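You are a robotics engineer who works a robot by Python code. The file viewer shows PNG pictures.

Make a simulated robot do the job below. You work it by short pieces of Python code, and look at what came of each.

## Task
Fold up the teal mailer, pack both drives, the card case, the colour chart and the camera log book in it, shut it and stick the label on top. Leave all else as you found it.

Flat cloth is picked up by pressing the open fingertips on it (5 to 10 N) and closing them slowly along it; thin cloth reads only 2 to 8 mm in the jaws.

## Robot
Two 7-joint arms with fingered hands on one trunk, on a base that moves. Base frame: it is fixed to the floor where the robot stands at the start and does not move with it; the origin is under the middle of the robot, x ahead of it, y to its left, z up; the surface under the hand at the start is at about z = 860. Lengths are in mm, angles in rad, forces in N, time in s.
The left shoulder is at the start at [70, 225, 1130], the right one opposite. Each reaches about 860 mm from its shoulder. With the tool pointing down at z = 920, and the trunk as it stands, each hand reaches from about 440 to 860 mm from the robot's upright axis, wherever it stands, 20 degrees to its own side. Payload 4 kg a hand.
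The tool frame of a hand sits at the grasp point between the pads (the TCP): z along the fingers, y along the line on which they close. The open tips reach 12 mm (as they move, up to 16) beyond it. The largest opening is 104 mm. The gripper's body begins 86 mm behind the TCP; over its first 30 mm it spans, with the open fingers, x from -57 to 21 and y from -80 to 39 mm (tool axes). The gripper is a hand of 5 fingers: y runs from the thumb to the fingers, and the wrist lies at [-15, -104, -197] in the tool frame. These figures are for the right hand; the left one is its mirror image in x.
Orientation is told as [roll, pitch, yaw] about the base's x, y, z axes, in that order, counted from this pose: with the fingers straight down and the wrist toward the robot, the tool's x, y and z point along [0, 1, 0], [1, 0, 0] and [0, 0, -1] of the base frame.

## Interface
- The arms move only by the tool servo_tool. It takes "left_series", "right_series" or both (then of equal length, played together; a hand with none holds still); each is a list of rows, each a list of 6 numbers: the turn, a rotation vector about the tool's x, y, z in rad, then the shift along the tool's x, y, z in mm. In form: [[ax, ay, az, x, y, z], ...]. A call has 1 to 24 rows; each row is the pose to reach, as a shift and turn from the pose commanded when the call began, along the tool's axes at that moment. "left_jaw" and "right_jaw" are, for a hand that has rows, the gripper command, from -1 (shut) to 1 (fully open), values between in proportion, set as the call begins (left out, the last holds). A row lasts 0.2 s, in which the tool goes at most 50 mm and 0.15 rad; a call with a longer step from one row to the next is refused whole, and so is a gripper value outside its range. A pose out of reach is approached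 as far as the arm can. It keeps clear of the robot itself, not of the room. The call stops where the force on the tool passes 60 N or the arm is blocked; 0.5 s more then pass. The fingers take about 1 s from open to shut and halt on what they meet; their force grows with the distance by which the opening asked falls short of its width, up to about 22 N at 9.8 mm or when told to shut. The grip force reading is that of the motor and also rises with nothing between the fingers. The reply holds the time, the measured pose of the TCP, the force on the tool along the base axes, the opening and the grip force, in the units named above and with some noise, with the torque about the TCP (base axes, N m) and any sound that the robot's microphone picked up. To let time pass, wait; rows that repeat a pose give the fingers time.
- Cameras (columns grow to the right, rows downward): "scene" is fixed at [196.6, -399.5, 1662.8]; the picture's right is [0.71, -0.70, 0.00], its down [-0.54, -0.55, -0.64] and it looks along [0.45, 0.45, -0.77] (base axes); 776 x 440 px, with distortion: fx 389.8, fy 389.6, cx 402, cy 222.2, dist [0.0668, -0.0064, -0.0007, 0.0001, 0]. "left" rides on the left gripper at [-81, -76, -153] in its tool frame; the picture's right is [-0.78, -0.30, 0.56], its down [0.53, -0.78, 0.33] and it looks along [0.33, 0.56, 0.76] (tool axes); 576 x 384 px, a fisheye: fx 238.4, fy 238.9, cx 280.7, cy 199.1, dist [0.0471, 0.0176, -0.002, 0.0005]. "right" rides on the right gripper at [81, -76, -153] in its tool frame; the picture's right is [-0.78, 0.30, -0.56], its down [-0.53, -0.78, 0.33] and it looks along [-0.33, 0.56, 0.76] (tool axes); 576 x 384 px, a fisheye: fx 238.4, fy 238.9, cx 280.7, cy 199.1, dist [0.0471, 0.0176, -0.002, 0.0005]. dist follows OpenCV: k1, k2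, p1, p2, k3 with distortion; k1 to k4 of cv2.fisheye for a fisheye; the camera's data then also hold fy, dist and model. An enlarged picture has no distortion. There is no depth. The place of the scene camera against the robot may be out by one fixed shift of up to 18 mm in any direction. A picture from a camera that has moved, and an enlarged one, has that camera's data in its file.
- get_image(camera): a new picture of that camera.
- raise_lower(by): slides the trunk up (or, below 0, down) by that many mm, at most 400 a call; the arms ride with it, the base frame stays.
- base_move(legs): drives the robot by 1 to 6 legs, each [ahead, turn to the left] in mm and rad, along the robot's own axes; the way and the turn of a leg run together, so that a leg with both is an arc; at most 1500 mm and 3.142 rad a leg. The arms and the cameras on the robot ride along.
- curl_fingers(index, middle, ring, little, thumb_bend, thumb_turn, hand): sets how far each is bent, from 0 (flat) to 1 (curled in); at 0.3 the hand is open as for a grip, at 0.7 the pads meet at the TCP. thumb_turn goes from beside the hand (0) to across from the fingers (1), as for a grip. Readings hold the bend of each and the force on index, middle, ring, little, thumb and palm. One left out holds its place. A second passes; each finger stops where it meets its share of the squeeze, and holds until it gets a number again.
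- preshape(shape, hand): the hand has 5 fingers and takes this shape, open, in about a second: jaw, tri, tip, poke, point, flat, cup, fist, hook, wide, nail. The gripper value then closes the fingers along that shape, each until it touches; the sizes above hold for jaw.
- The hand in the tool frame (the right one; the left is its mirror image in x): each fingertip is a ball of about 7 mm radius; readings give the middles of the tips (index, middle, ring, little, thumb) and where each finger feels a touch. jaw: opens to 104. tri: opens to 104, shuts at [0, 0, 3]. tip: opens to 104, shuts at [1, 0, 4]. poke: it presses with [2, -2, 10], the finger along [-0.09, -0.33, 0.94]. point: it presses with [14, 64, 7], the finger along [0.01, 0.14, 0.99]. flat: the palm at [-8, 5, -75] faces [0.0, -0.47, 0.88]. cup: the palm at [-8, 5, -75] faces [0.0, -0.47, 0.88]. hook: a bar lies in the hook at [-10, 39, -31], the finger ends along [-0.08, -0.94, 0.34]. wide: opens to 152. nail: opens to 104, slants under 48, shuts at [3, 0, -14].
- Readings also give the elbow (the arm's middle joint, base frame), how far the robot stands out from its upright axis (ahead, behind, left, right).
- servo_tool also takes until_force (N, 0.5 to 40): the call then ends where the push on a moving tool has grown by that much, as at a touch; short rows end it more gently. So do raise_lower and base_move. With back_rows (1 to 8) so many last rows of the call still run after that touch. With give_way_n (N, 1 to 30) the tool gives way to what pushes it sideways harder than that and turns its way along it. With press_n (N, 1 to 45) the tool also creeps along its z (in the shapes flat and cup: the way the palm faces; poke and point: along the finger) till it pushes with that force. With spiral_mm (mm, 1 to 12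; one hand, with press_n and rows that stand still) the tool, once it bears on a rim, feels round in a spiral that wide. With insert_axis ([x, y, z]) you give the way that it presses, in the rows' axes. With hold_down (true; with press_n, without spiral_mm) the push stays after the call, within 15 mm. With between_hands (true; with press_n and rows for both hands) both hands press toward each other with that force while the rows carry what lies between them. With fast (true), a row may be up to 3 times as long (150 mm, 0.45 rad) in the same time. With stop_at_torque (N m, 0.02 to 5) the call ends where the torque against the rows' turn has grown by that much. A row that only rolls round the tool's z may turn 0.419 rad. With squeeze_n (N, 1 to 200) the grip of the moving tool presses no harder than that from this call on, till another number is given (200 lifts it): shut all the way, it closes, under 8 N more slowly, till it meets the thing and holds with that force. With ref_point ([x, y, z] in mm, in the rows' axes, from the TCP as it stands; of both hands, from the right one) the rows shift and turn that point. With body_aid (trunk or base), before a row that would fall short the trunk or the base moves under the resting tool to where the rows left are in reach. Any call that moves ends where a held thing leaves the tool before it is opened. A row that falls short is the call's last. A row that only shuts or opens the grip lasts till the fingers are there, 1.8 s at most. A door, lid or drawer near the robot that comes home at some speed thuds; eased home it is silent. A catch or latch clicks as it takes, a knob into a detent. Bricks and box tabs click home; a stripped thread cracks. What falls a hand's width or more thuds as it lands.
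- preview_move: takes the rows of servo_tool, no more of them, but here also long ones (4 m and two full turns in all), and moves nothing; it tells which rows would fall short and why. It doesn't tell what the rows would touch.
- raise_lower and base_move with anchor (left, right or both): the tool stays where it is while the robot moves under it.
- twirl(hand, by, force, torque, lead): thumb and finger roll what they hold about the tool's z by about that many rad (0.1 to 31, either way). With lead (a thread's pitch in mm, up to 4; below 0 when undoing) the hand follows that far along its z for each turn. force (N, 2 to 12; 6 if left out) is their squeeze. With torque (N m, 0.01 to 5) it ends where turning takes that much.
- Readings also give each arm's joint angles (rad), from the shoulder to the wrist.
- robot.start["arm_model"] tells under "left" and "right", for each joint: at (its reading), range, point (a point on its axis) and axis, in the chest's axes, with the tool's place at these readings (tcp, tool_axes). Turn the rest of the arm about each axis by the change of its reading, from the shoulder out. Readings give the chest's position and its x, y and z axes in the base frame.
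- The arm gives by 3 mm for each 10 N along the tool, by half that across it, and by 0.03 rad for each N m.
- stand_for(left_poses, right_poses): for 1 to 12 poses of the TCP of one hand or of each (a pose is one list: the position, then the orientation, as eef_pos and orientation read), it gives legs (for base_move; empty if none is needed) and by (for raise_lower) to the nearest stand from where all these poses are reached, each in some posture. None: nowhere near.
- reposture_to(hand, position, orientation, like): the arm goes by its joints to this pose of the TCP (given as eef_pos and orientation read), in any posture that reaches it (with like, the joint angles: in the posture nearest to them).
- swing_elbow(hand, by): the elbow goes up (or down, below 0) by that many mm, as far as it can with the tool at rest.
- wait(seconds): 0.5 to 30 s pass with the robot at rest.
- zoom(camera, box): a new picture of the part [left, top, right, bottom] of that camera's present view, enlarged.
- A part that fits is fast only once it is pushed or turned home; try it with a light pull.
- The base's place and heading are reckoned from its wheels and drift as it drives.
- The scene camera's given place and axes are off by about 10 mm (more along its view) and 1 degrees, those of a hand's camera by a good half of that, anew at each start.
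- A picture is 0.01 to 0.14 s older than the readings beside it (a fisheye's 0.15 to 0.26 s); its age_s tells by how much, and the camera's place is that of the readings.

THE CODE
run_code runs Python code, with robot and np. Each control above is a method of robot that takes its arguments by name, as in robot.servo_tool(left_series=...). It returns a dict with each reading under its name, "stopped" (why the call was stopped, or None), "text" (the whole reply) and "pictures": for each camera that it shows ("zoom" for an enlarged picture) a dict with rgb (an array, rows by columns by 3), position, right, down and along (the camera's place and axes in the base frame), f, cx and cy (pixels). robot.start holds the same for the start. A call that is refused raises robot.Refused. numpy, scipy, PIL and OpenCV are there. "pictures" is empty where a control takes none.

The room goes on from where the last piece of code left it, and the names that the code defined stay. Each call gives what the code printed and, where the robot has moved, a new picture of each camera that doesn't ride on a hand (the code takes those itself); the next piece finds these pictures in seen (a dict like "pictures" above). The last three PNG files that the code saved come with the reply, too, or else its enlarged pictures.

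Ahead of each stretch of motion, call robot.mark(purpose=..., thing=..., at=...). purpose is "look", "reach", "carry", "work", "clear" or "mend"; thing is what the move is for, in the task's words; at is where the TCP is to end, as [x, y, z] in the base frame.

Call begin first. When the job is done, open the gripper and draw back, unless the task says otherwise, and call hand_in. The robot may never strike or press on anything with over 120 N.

Request:
begin()

```text
The code runs in /workdir/runs/start0.
time_s: 0.0
left_eef_pos: [492.0, 362.7, 1051.0]
left_orientation: [0.0, 0.0, 0.0]
left_wrist_force: [-0.1, 0.9, 0.1]
left_wrist_torque: [0.0, 0.02, 0.01]
left_finger_gap: 103.7
left_finger_force: 0.0
left_shape: jaw
left_bend: [0.3, 0.3, 0.3, 0.3, 0.3, 0.97]
left_finger forces: [0.0, 0.0, 0.0, 0.1, 0.1, 0.0]
left_fingertips: [[-5.9, 57.4, 3.8], [10.6, 59.0, 4.1], [28.0, 59.0, 0.6], [42.7, 56.8, -18.2], [0.6, -58.7, 1.9]]
left_joint angles: [0.808, 0.96, -0.108, 2.033, 1.047, -1.895, 0.461]
left_elbow: [220.7, 494.6, 1014.6]
right_eef_pos: [493.8, -120.9, 1087.0]
right_orientation: [0.001, -0.001, 0.0]
right_wrist_force: [-0.1, 0.2, -0.7]
right_wrist_torque: [0.0, 0.02, -0.01]
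right_finger_gap: 103.7
right_finger_force: 0.1
right_shape: jaw
right_bend: [0.3, 0.3, 0.3, 0.3, 0.3, 0.97]
right_finger forces: [0.0, 0.1, 0.1, 0.1, 0.0, 0.0]
right_fingertips: [[5.3, 57.4, 3.0], [-11.2, 58.5, 4.2], [-28.0, 58.8, 0.4], [-43.4, 57.3, -18.9], [0.0, -59.0, 2.2]]
right_joint angles: [1.494, 0.597, -0.946, 2.053, 1.1, -1.957, 1.176]
right_elbow: [352.7, -396.2, 1118.7]
trunk travel left (down, up): [-625.0, 315.0]
robot x, y, heading: [3.7, 0.9, -0.004]
stands out: [570.0, 270.0, 574.0, 473.0]
chest position: [-0.2, -0.1, 1130.1]
chest axes: [[1.0, 0.0, -0.0002], [0.0, 1.0, -0.0001], [0.0002, 0.0001, 1.0]]
at 0 s; pictures: scene
```

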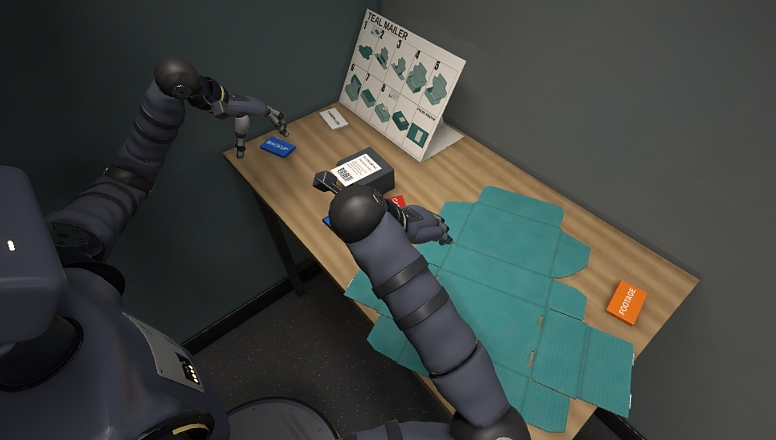

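```python
from PIL import Image
import cv2, json
print(robot.start.keys())
print(json.dumps(robot.start["arm_model"],default=str))
def save(p,name,scale=1):
    im=Image.fromarray(p['rgb'])
    if scale!=1: im=im.resize((int(im.width*scale),int(im.height*scale)),Image.LANCZOS)
    im.save(name)
z=robot.zoom(camera='scene',box=[330,0,480,170])
print(z['text']); print({k:(v if k!='rgb' else v.shape) for k,v in z['pictures']['zoom'].items()})
save(z['pictures']['zoom'],'card.png')
l=robot.get_image(camera='left'); r=robot.get_image(camera='right')
save(l['pictures']['left'],'l.png',2); save(r['pictures']['right'],'r.png',2)
print({k:(v if k!='rgb' else v.shape) for k,v in l['pictures']['left'].items()})
print({k:(v if k!='rgb' else v.shape) for k,v in robot.start['pictures']['scene'].items()})
```

```text
dict_keys(['stopped', 'text', 'time_s', 'left_eef_pos', 'left_orientation', 'left_wrist_force', 'left_wrist_torque', 'left_finger_gap', 'left_finger_force', 'left_shape', 'left_bend', 'left_finger forces', 'left_fingertips', 'left_joint angles', 'left_elbow', 'right_eef_pos', 'right_orientation', 'right_wrist_force', 'right_wrist_torque', 'right_finger_gap', 'right_finger_force', 'right_shape', 'right_bend', 'right_finger forces', 'right_fingertips', 'right_joint angles', 'right_elbow', 'trunk travel left (down, up)', 'robot x, y, heading', 'stands out', 'chest position', 'chest axes', 'pictures', 'arm_model'])
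{"left": {"at": [0.80791, 0.95993, -0.10891, 2.03401, 1.04772, -1.89473, 0.46147], "range": [[-1.15192, 2.96706], [-0.40143, 2.56563], [-2.56563, 2.56563], [0.03491, 2.51327], [-2.86234, 2.86234], [-2.00713, 2.00713], [-3.00197, 3.00197]], "point": [[69.8, 154.9, 0.1], [69.8, 224.9, 0.1], [110.9, 306.0, -39.1], [221.7, 494.0, -117.5], [284.1, 466.2, -42.8], [386.7, 377.3, 118.4], [419.8, 377.3, 74.5]], "axis": [[0.0, -1.0, -0.0001], [0.6909, -0.0001, 0.723], [-0.4146, -0.8192, 0.3962], [0.5137, -0.5701, -0.6412], [-0.4867, 0.4218, -0.765], [-0.3555, -0.8955, -0.2677], [-0.6015, 0.0, 0.7989]], "slides": [false, false, false, false, false, false, false], "tcp": [491.0, 362.3, -78.9], "tool_axes": [[-0.0003, 1.0, -0.0002], [1.0, 0.0003, -0.0004], [-0.0004, -0.0002, -1.0]]}, "right": {"at": [1.49418, 0.5962, -0.94632, 2.05321, 1.09991, -1.95634, 1.17583], "range": [[-1.15192, 2.96706], [-0.40143, 2.56563], [-2.56563, 2.56563], [0.03491, 2.51327], [-2.86234, 2.86234], [-2.00713, 2.00713], [-3.00197, 3.00197]], "point": [[69.8, -155.1, 0.1], [69.8, -225.1, 0.1], [151.5, -280.7, -6.2], [352.0, -397.0, -9.9], [377.2, -315.9, 45.2], [389.6, -135.6, 153.8], [422.7, -135.6, 109.8]], "axis": [[0.0, -1.0, -0.0001], [-0.0764, 0.0001, -0.9971], [0.825, -0.5615, -0.0633], [-0.2654, -0.4839, 0.8339], [0.0592, 0.8551, 0.515], [0.7371, -0.3854, 0.5551], [0.6015, -0.0002, -0.7989]], "slides": [false, false, false, false, false, false, false], "tcp": [494.0, -120.6, -43.5], "tool_axes": [[0.0006, 1.0, 0.0002], [1.0, -0.0006, -0.0004], [-0.0004, 0.0002, -1.0]]}}
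2.67 times; it has an f, cx and cy of its own
{'position': array([ 196.6, -399.5, 1662.8]), 'right': array([ 0.7093, -0.7049,  0.    ]), 'down': array([-0.5427, -0.5462, -0.6381]), 'along': array([ 0.4498,  0.4526, -0.7699]), 'f': 1041.3, 'cx': 380.0, 'cy': 581.3, 'age_s': 0.111, 'rgb': (443, 776, 3)}
{'position': array([ 414.7,  281.3, 1202.4]), 'right': array([-0.296 , -0.7761, -0.5567]), 'down': array([-0.7776,  0.5343, -0.3315]), 'along': array([ 0.5547,  0.3348, -0.7617]), 'f': 238.4, 'cx': 280.7, 'cy': 199.1, 'fy': 238.9, 'dist': array([ 0.0471,  0.0176, -0.002 ,  0.0005]), 'model': 'fisheye', 'age_s': 0.228, 'rgb': (384, 576, 3)}
{'position': array([ 196.6, -399.5, 1662.8]), 'right': array([ 0.7093, -0.7049,  0.    ]), 'down': array([-0.5427, -0.5462, -0.6381]), 'along': array([ 0.4498,  0.4526, -0.7699]), 'f': 389.8, 'cx': 402.0, 'cy': 222.2, 'fy': 389.6, 'dist': array([ 0.0668, -0.0064, -0.0007,  0.0001,  0.    ]), 'model': 'radial', 'age_s': 0.111, 'rgb': (440, 776, 3)}
at 0 s; pictures: card.png, l.png, r.png
```

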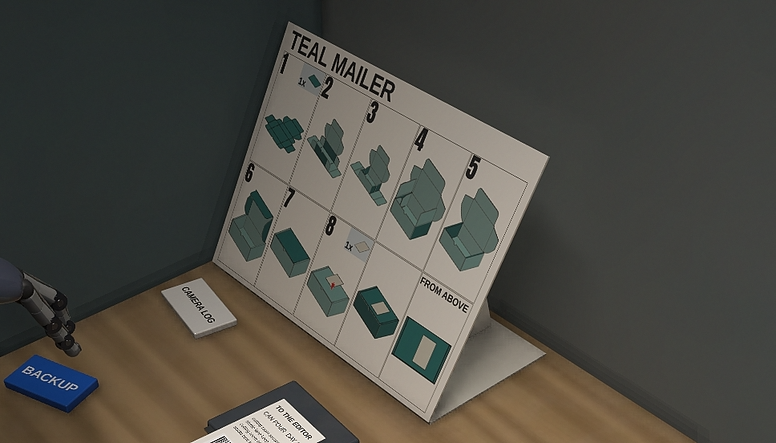

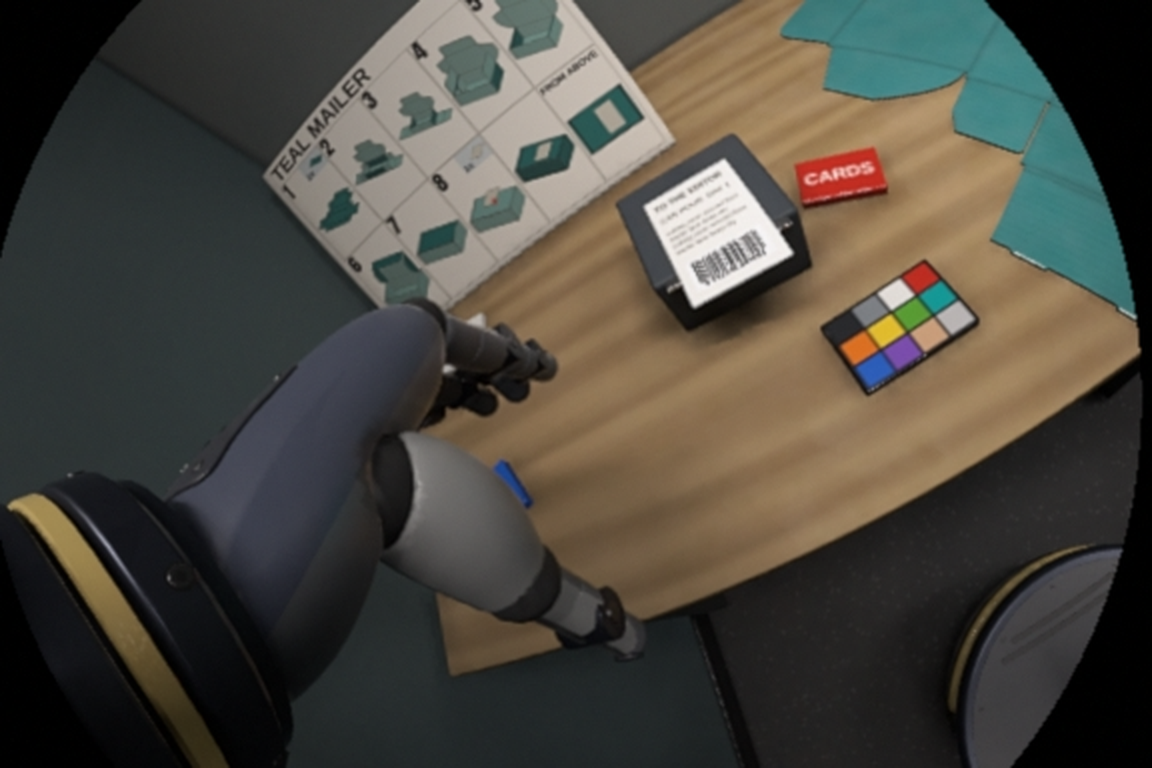

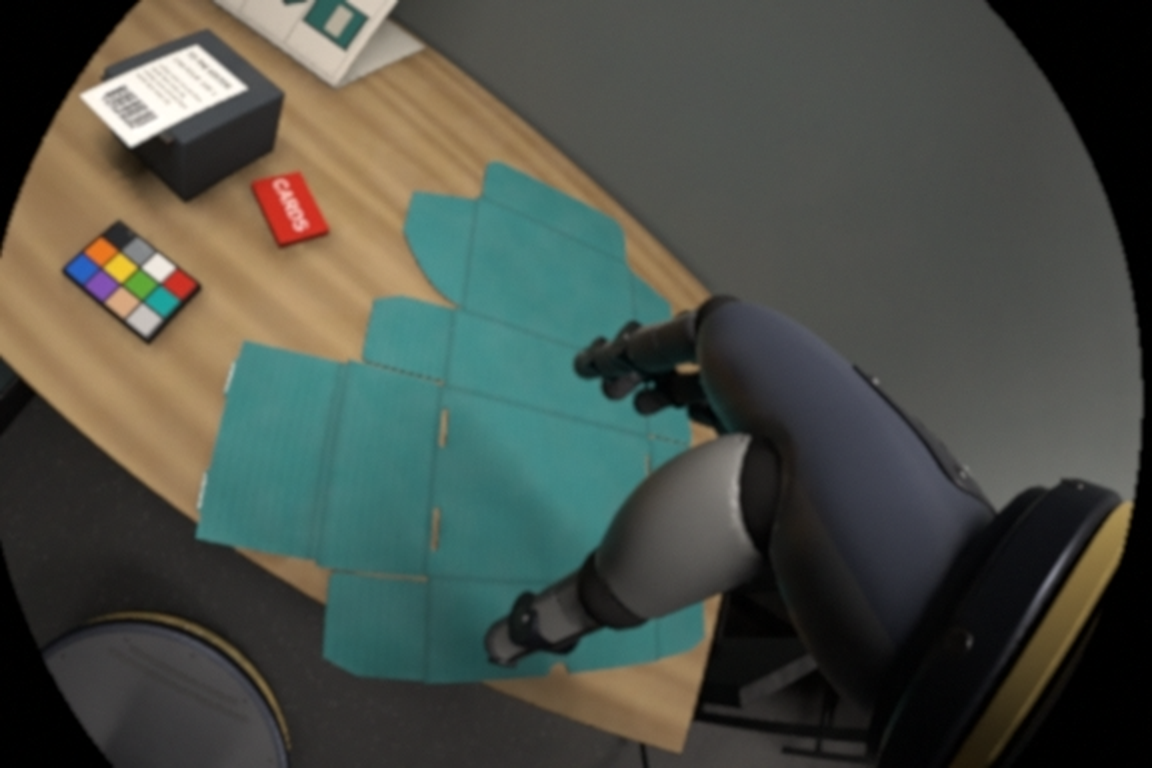

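```python
def zoom(cam,box,name=None,scale=1):
    z=robot.zoom(camera=cam,box=box)['pictures']['zoom']
    if name: save(z,name,scale)
    return z
zoom('scene',[345,20,410,85],'a.png',2)
zoom('scene',[395,40,460,115],'b.png',2)
zoom('scene',[335,62,440,150],'c.png',2)
```

```text
at 0 s; pictures: a.png, b.png, c.png
```

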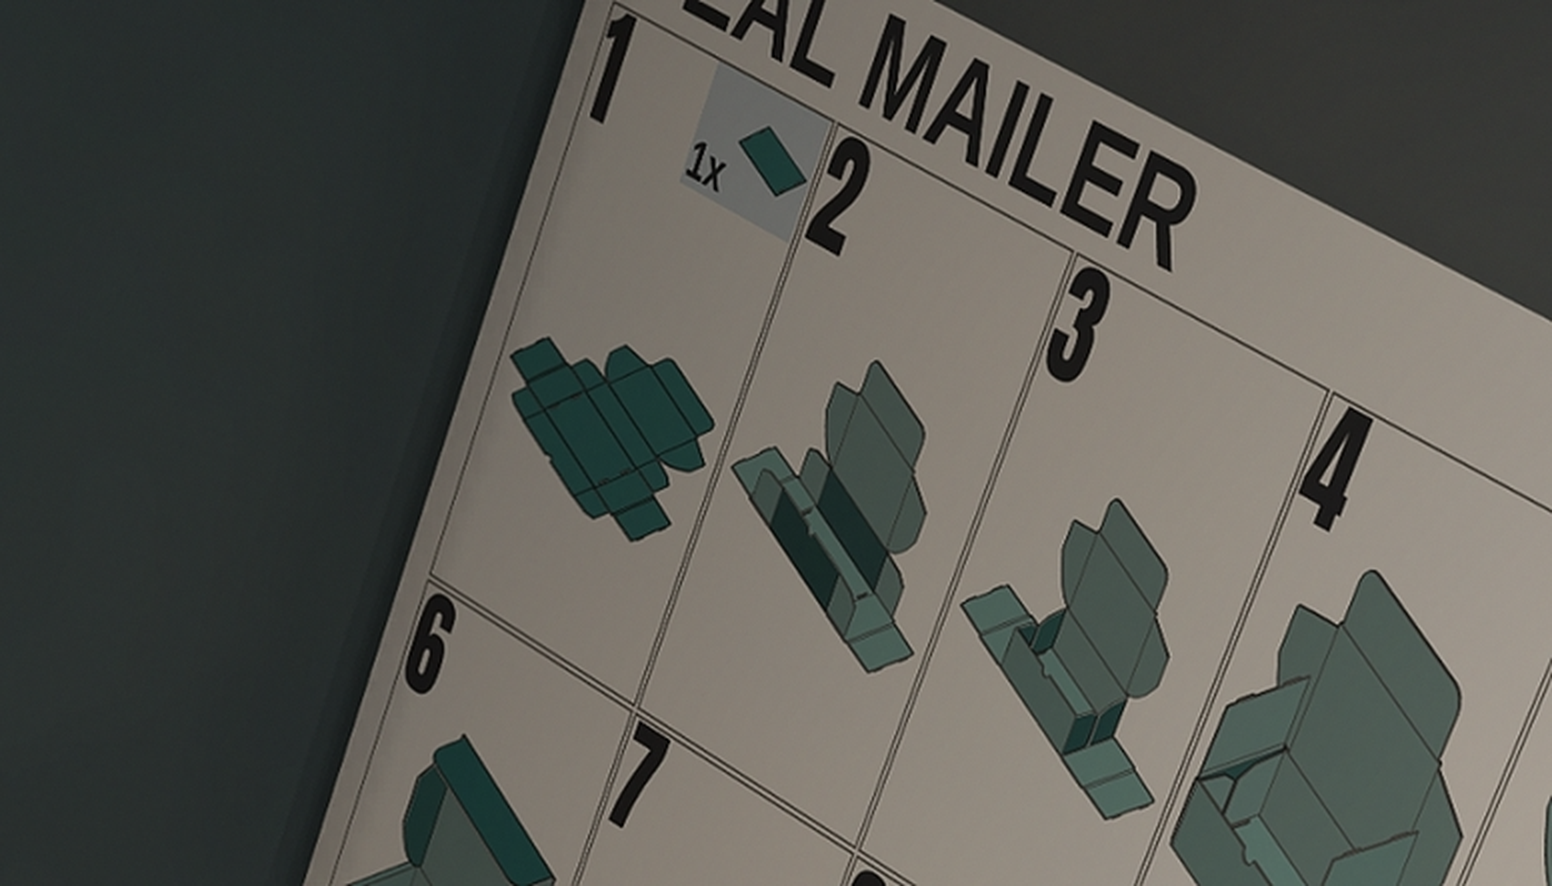

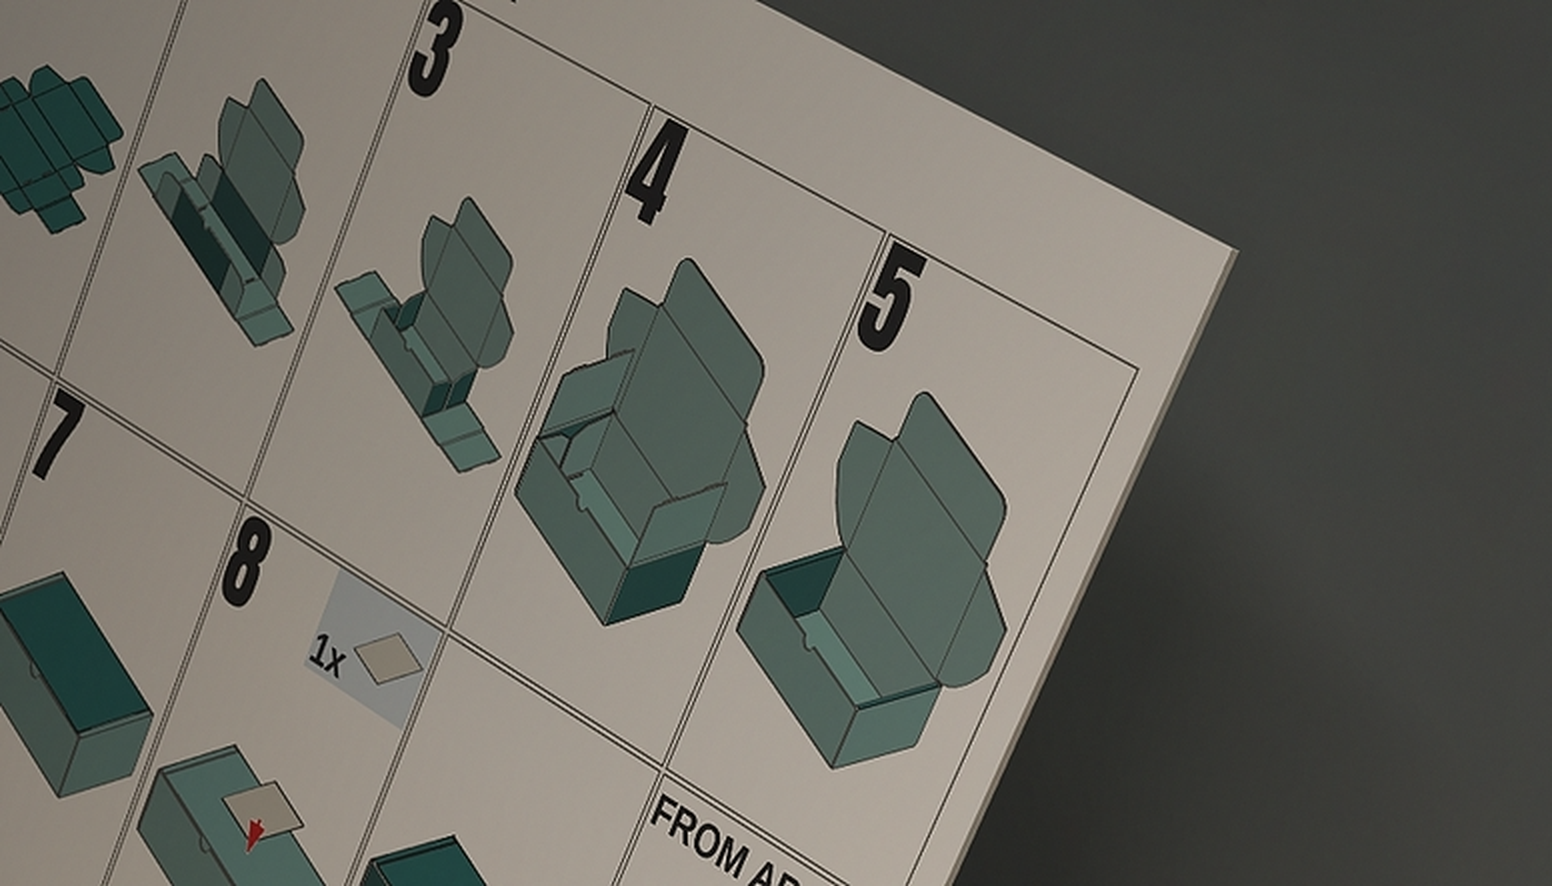

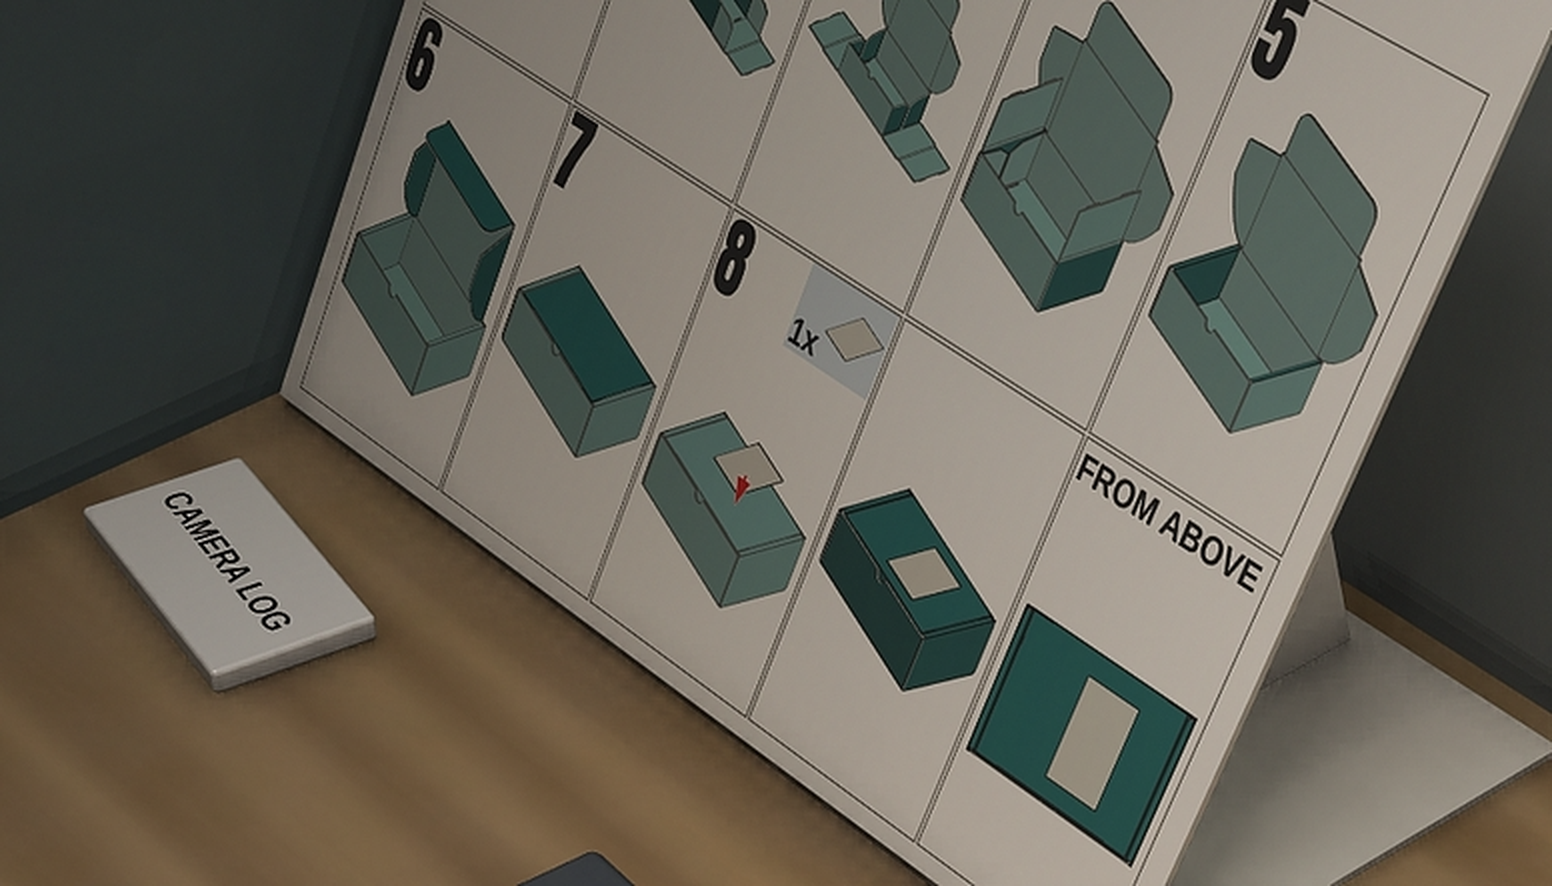

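```python
def proj(p,X):
    X=np.asarray(X,float); sh=X.shape[:-1]; X=X.reshape(-1,3)
    d=X-np.asarray(p['position'])
    x=d@np.asarray(p['right']); y=d@np.asarray(p['down']); z=d@np.asarray(p['along'])
    f=p['f']; fy=p.get('fy',f); m=p.get('model')
    if m=='fisheye':
        r=np.hypot(x,y); th=np.arctan2(r,z); k=p['dist']
        td=th*(1+k[0]*th**2+k[1]*th**4+k[2]*th**6+k[3]*th**8)
        s=td/np.maximum(r,1e-9); u=x*s; v=y*s
        bad=th>1.45
    else:
        zz=np.where(z>1,z,1); u=x/zz; v=y/zz; bad=z<=1
        if m=='radial':
            k1,k2,p1,p2,k3=p['dist']; r2=u*u+v*v
            bad=bad|(r2>3)
            g=1+k1*r2+k2*r2*r2+k3*r2**3
            u,v=u*g+2*p1*u*v+p2*(r2+2*u*u), v*g+p1*(r2+2*v*v)+2*p2*u*v
    U=np.stack([u*f+p['cx'],v*fy+p['cy']],-1); U[bad]=-1e4
    return U.reshape(sh+(2,))
def ray(p,uv):
    f=p['f']; fy=p.get('fy',f); m=p.get('model')
    u=(uv[0]-p['cx'])/f; v=(uv[1]-p['cy'])/fy
    if m=='fisheye':
        td=np.hypot(u,v); k=p['dist']; th=td
        for i in range(30): th=td/(1+k[0]*th**2+k[1]*th**4+k[2]*th**6+k[3]*th**8)
        c=np.array([u/td*np.sin(th),v/td*np.sin(th),np.cos(th)])
    elif m=='radial':
        K=np.array([[f,0,p['cx']],[0,fy,p['cy']],[0,0,1]])
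        q=cv2.undistortPoints(np.array([[uv]],float),K,np.asarray(p['dist'],float))[0,0]; c=np.array([q[0],q[1],1])
    else: c=np.array([u,v,1])
    d=c[0]*np.asarray(p['right'])+c[1]*np.asarray(p['down'])+c[2]*np.asarray(p['along'])
    return d/np.linalg.norm(d)
def hit(p,uv,z=860):
    d=ray(p,uv); o=np.asarray(p['position']); return o+d*(z-o[2])/d[2]
def tri(obs):
    A=np.zeros((3,3)); b=np.zeros(3)
    for p,uv in obs:
        d=ray(p,uv); M=np.eye(3)-np.outer(d,d); A+=M; b+=M@np.asarray(p['position'])
    X=np.linalg.solve(A,b)
    return X,[float(np.linalg.norm(np.cross(X-p['position'],ray(p,uv)))) for p,uv in obs]
def ortho(p,xr,yr,z=860,s=1.5,grid=50,name=None):
    xs=np.arange(xr[1],xr[0],-1/s); ys=np.arange(yr[1],yr[0],-1/s)
    Y,X=np.meshgrid(ys,xs); P=np.stack([X,Y,np.full_like(X,z)],-1)
    U=proj(p,P).astype(np.float32)
    im=cv2.remap(p['rgb'],U[...,0],U[...,1],cv2.INTER_CUBIC)
    if grid:
        ov=im.copy()
        for x in np.arange(np.ceil(xr[0]/grid)*grid,xr[1],grid):
            r=int(round((xr[1]-x)*s)); cv2.line(ov,(0,r),(im.shape[1],r),(255,255,0),1); cv2.putText(im,'%d'%x,(2,r-2),0,0.45,(255,255,255),1); cv2.putText(ov,'%d'%x,(2,r-2),0,0.45,(255,255,255),1)
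        for y in np.arange(np.ceil(yr[0]/grid)*grid,yr[1],grid):
            c=int(round((yr[1]-y)*s)); cv2.line(ov,(c,0),(c,im.shape[0]),(255,255,0),1); cv2.putText(im,'%d'%y,(c+2,12),0,0.45,(255,255,255),1); cv2.putText(ov,'%d'%y,(c+2,12),0,0.45,(255,255,255),1)
        im=cv2.addWeighted(im,0.75,ov,0.25,0)
    if name: Image.fromarray(im).save(name)
    return im
S0=robot.get_image(camera='scene')['pictures']['scene']; L0=l['pictures']['left']; R0=r['pictures']['right']
_=ortho(S0,[250,1000],[-600,700],s=1.15,name='a.png')
_=ortho(R0,[250,1000],[-600,700],s=1.15,name='b.png')
_=ortho(L0,[250,1000],[-600,700],s=1.15,name='c.png')
```

```text
at 0 s; pictures: a.png, b.png, c.png
```

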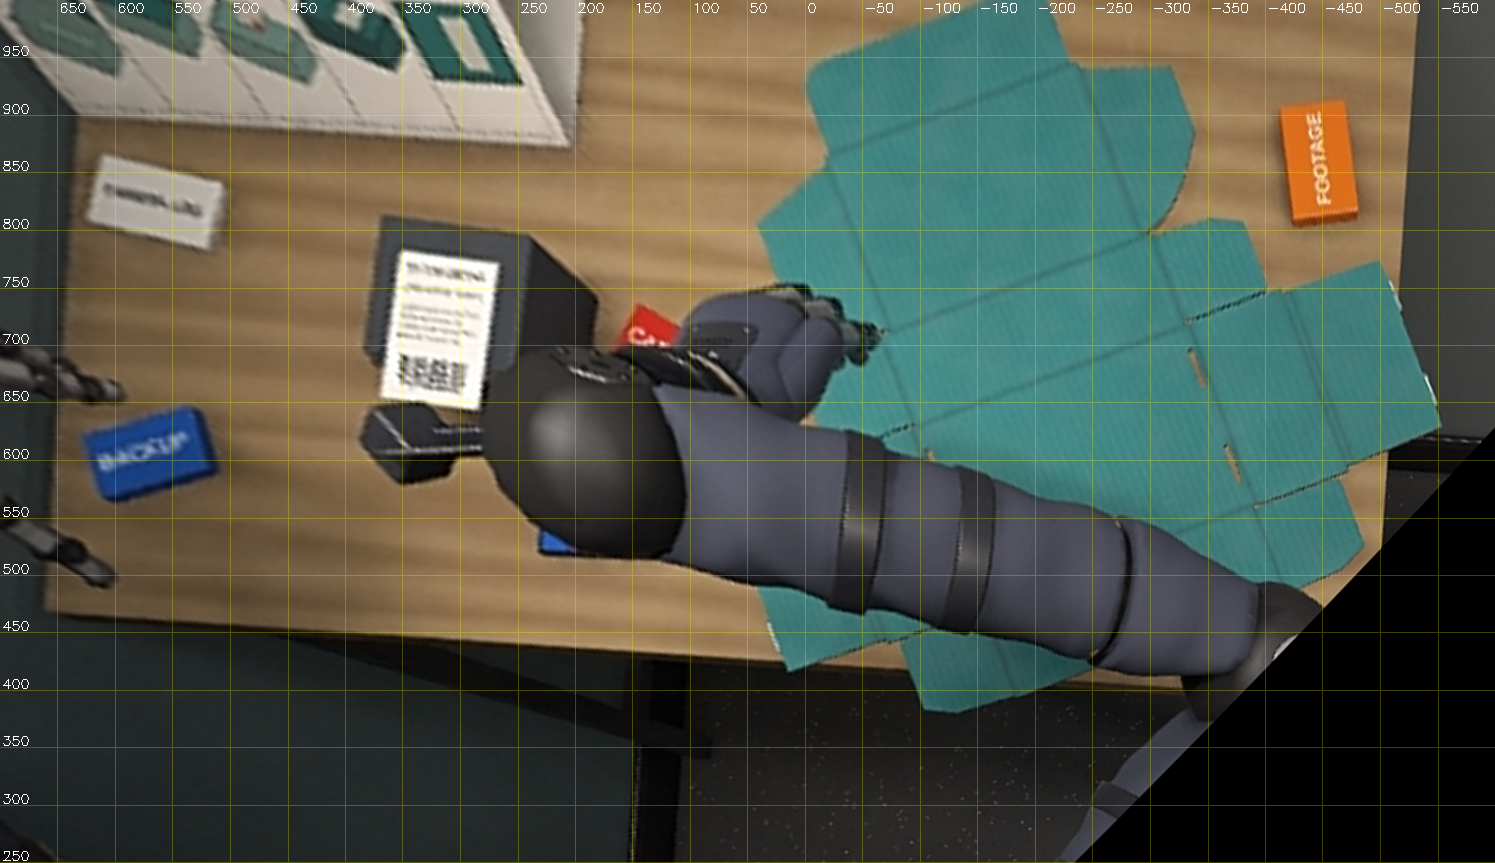

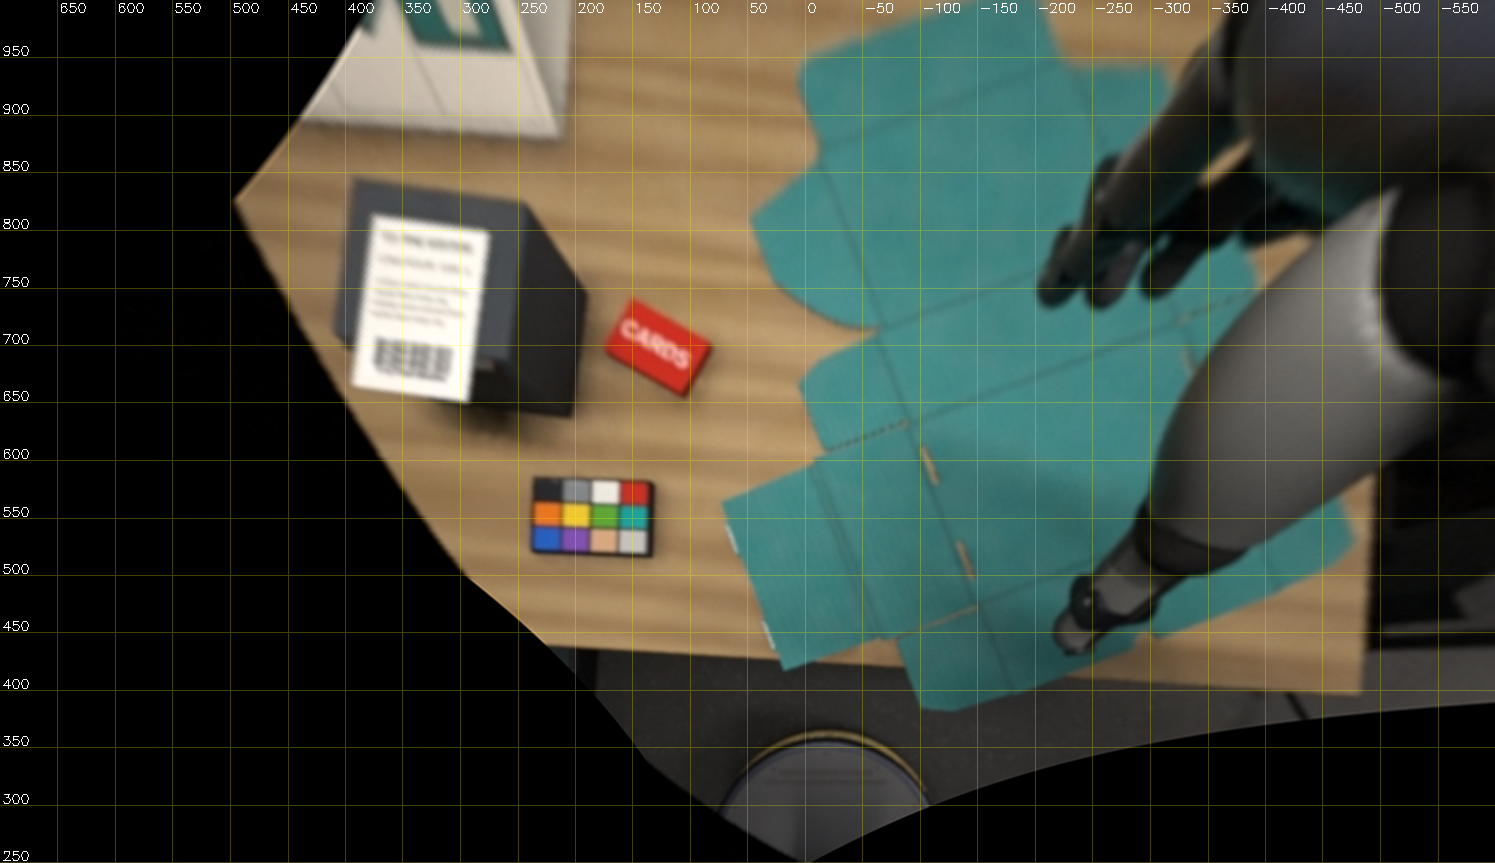

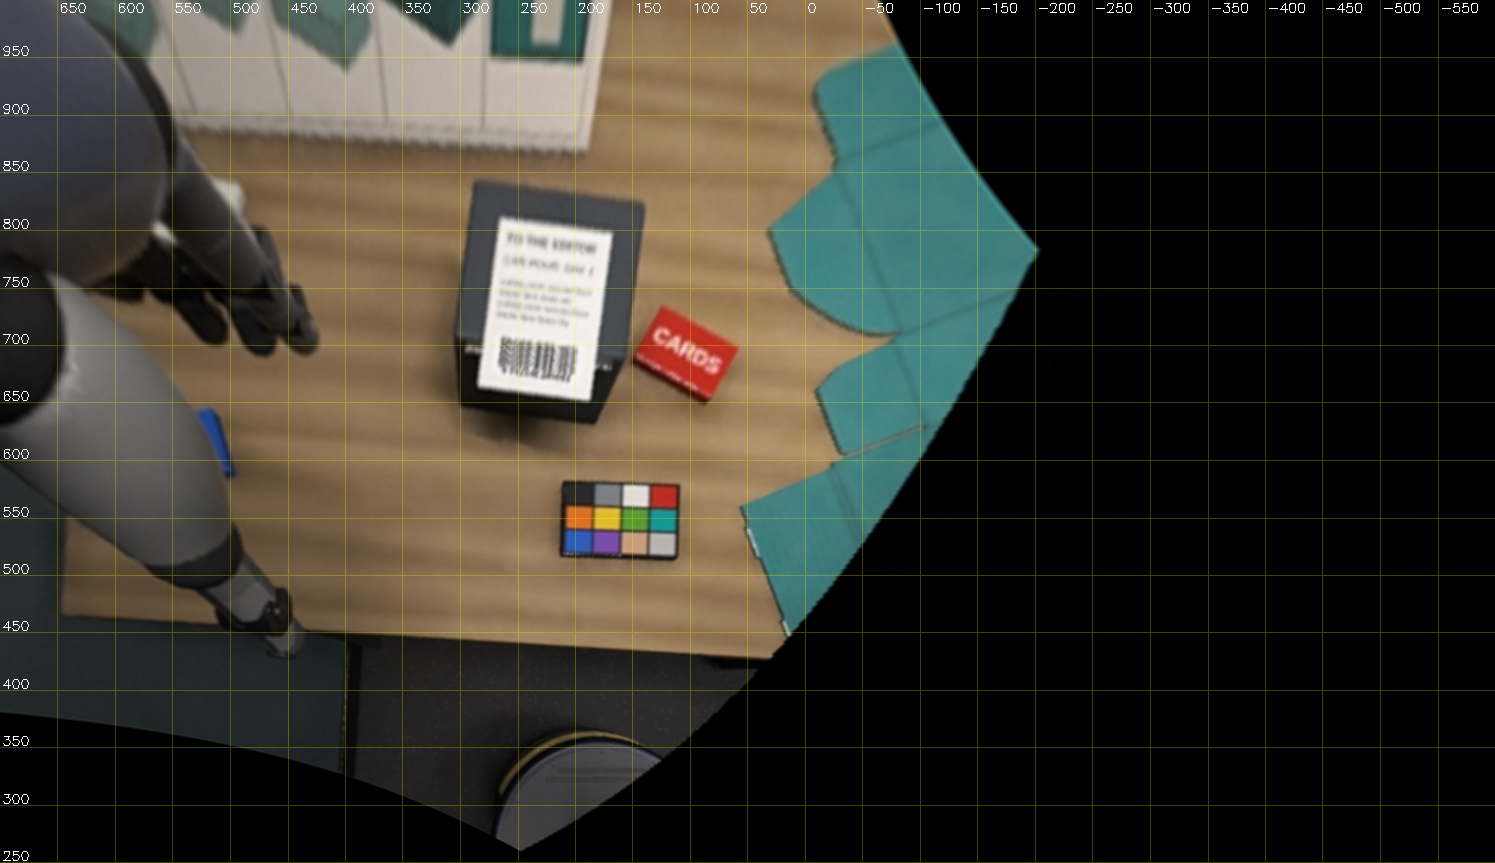

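```python
zs=zoom('scene',[420,170,660,440],'a.png',2)
zr=zoom('right',[80,150,260,350],'b.png',2)
zr2=zoom('right',[170,60,380,230],'c.png',2)
```

```text
at 0 s; pictures: a.png, b.png, c.png
```

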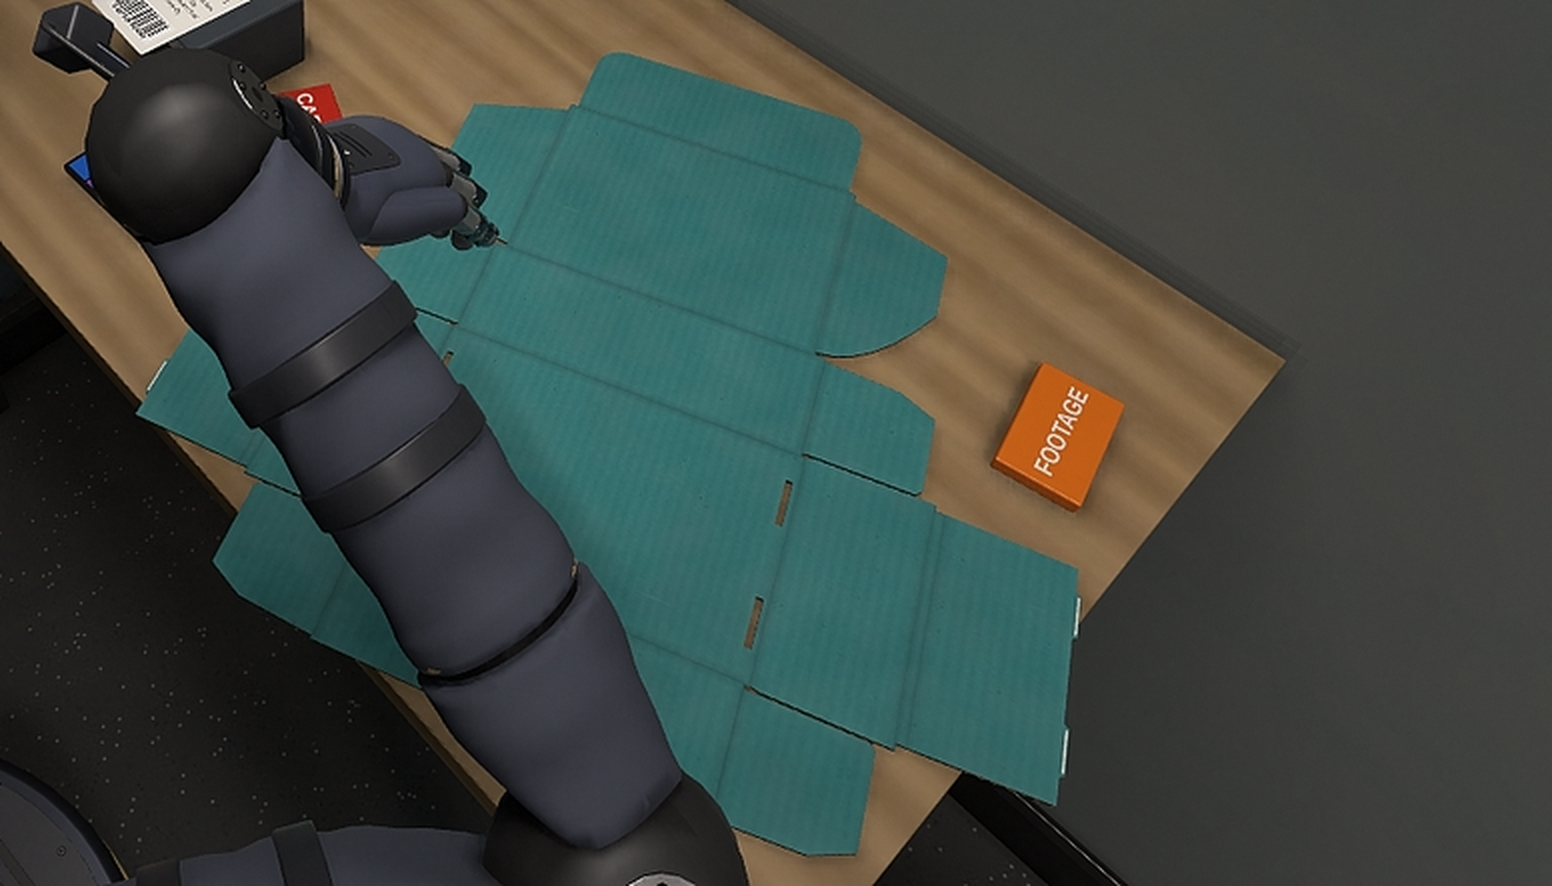

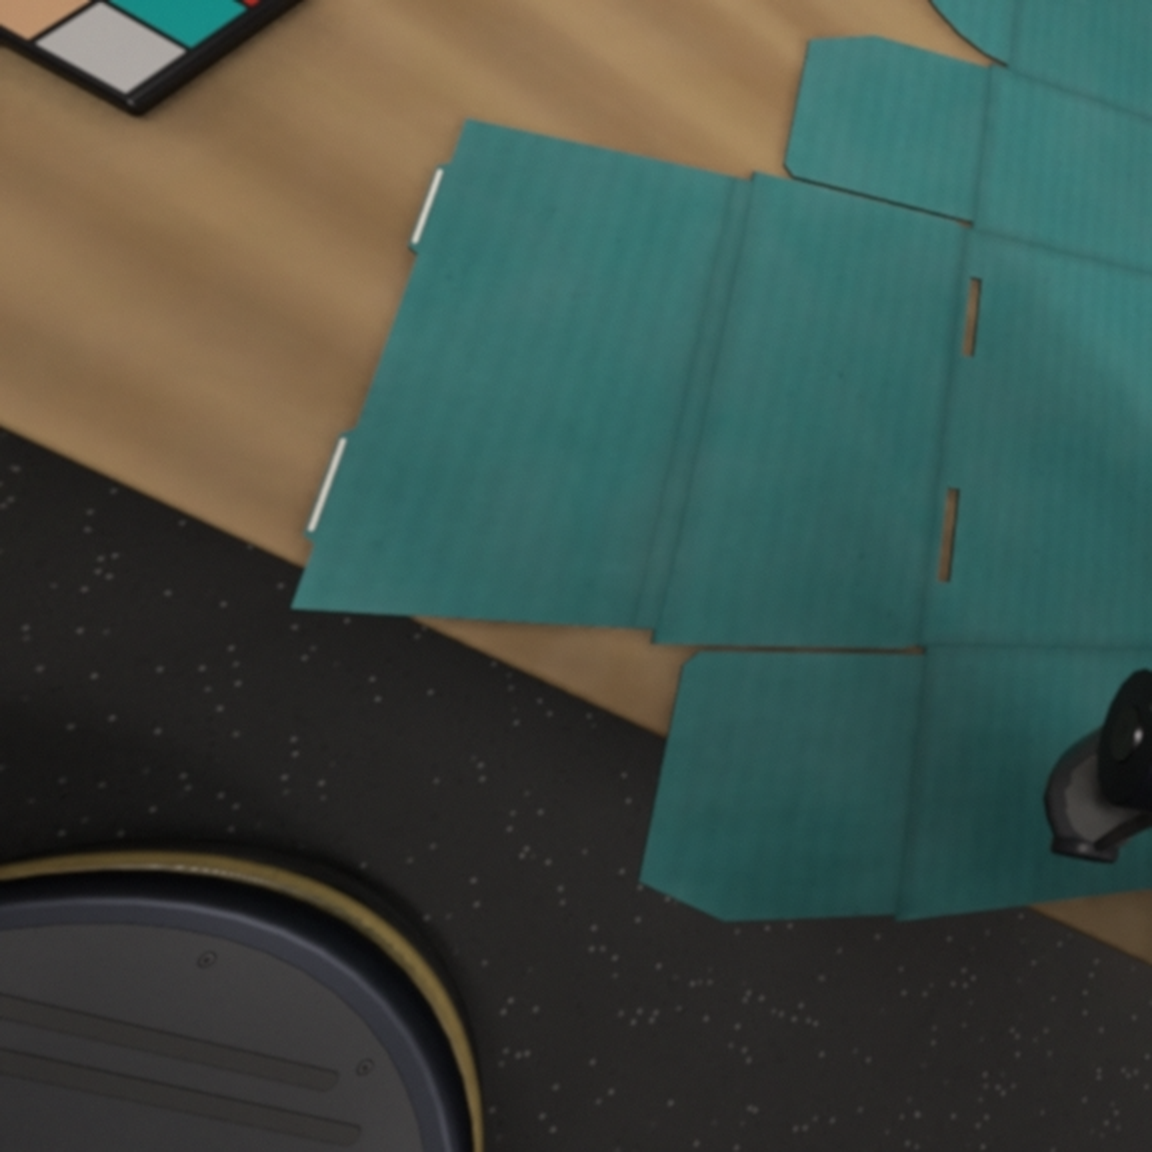

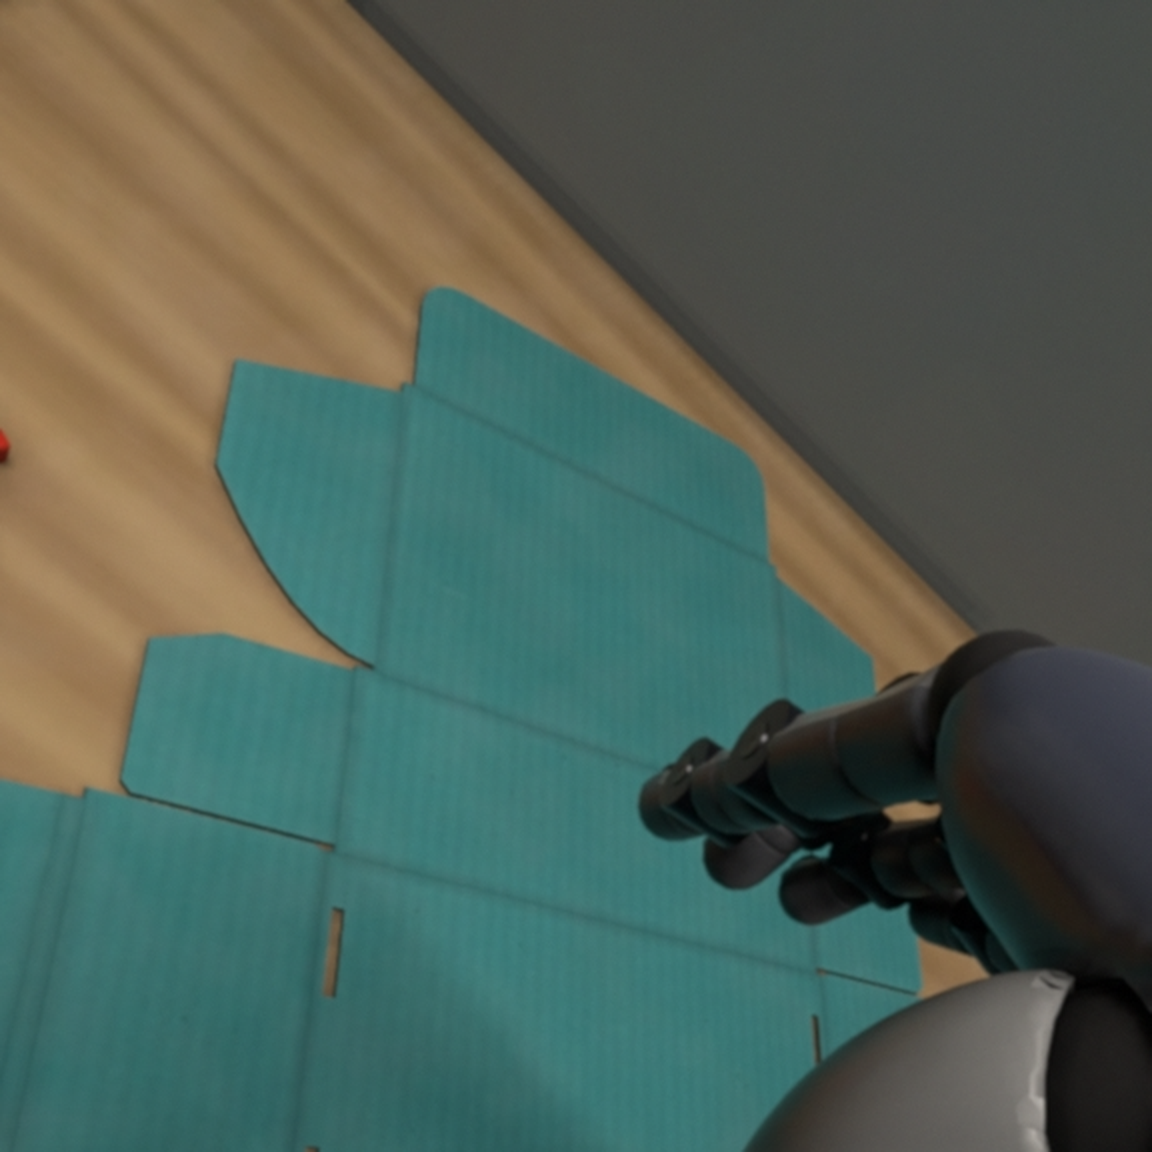

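```python
def orthoF(p,O,yaw,ur,vr,z=862,s=2,grid=20,name=None,gain=1.0):
    # frame: u forward, v left; image up = +u, image left = +v
    us=np.arange(ur[1],ur[0],-1/s); vs=np.arange(vr[1],vr[0],-1/s)
    V,Uu=np.meshgrid(vs,us); c,sn=np.cos(yaw),np.sin(yaw)
    P=np.stack([O[0]+c*Uu-sn*V,O[1]+sn*Uu+c*V,np.full_like(V,z)],-1)
    U=proj(p,P).astype(np.float32)
    im=cv2.remap(p['rgb'],U[...,0],U[...,1],cv2.INTER_CUBIC)
    im=np.clip(im.astype(float)*gain,0,255).astype(np.uint8)
    if grid:
        ov=im.copy()
        for x in np.arange(np.ceil(ur[0]/grid)*grid,ur[1],grid):
            r=int(round((ur[1]-x)*s)); cv2.line(ov,(0,r),(im.shape[1],r),(255,255,0),1)
            for m in (im,ov): cv2.putText(m,'%d'%x,(2,r-2),0,0.4,(255,255,255),1)
        for y in np.arange(np.ceil(vr[0]/grid)*grid,vr[1],grid):
            cc=int(round((vr[1]-y)*s)); cv2.line(ov,(cc,0),(cc,im.shape[0]),(255,255,0),1)
            for m in (im,ov): cv2.putText(m,'%d'%y,(cc+2,12),0,0.36,(255,255,255),1)
        im=cv2.addWeighted(im,0.82,ov,0.18,0)
    if name: Image.fromarray(im).save(name)
    return im
O=np.array([595,-240.]); yaw=np.radians(21)
_=orthoF(zs,O,yaw,[-200,430],[-330,330],s=2,name='a.png',gain=1.4)
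_=orthoF(R0,O,yaw,[-200,430],[-330,330],s=2,name='b.png',gain=1.3)
_=orthoF(zr,O,yaw,[-200,200],[-60,340],s=3,name='c.png',gain=1.3)
```

```text
at 0 s; pictures: a.png, b.png, c.png
```

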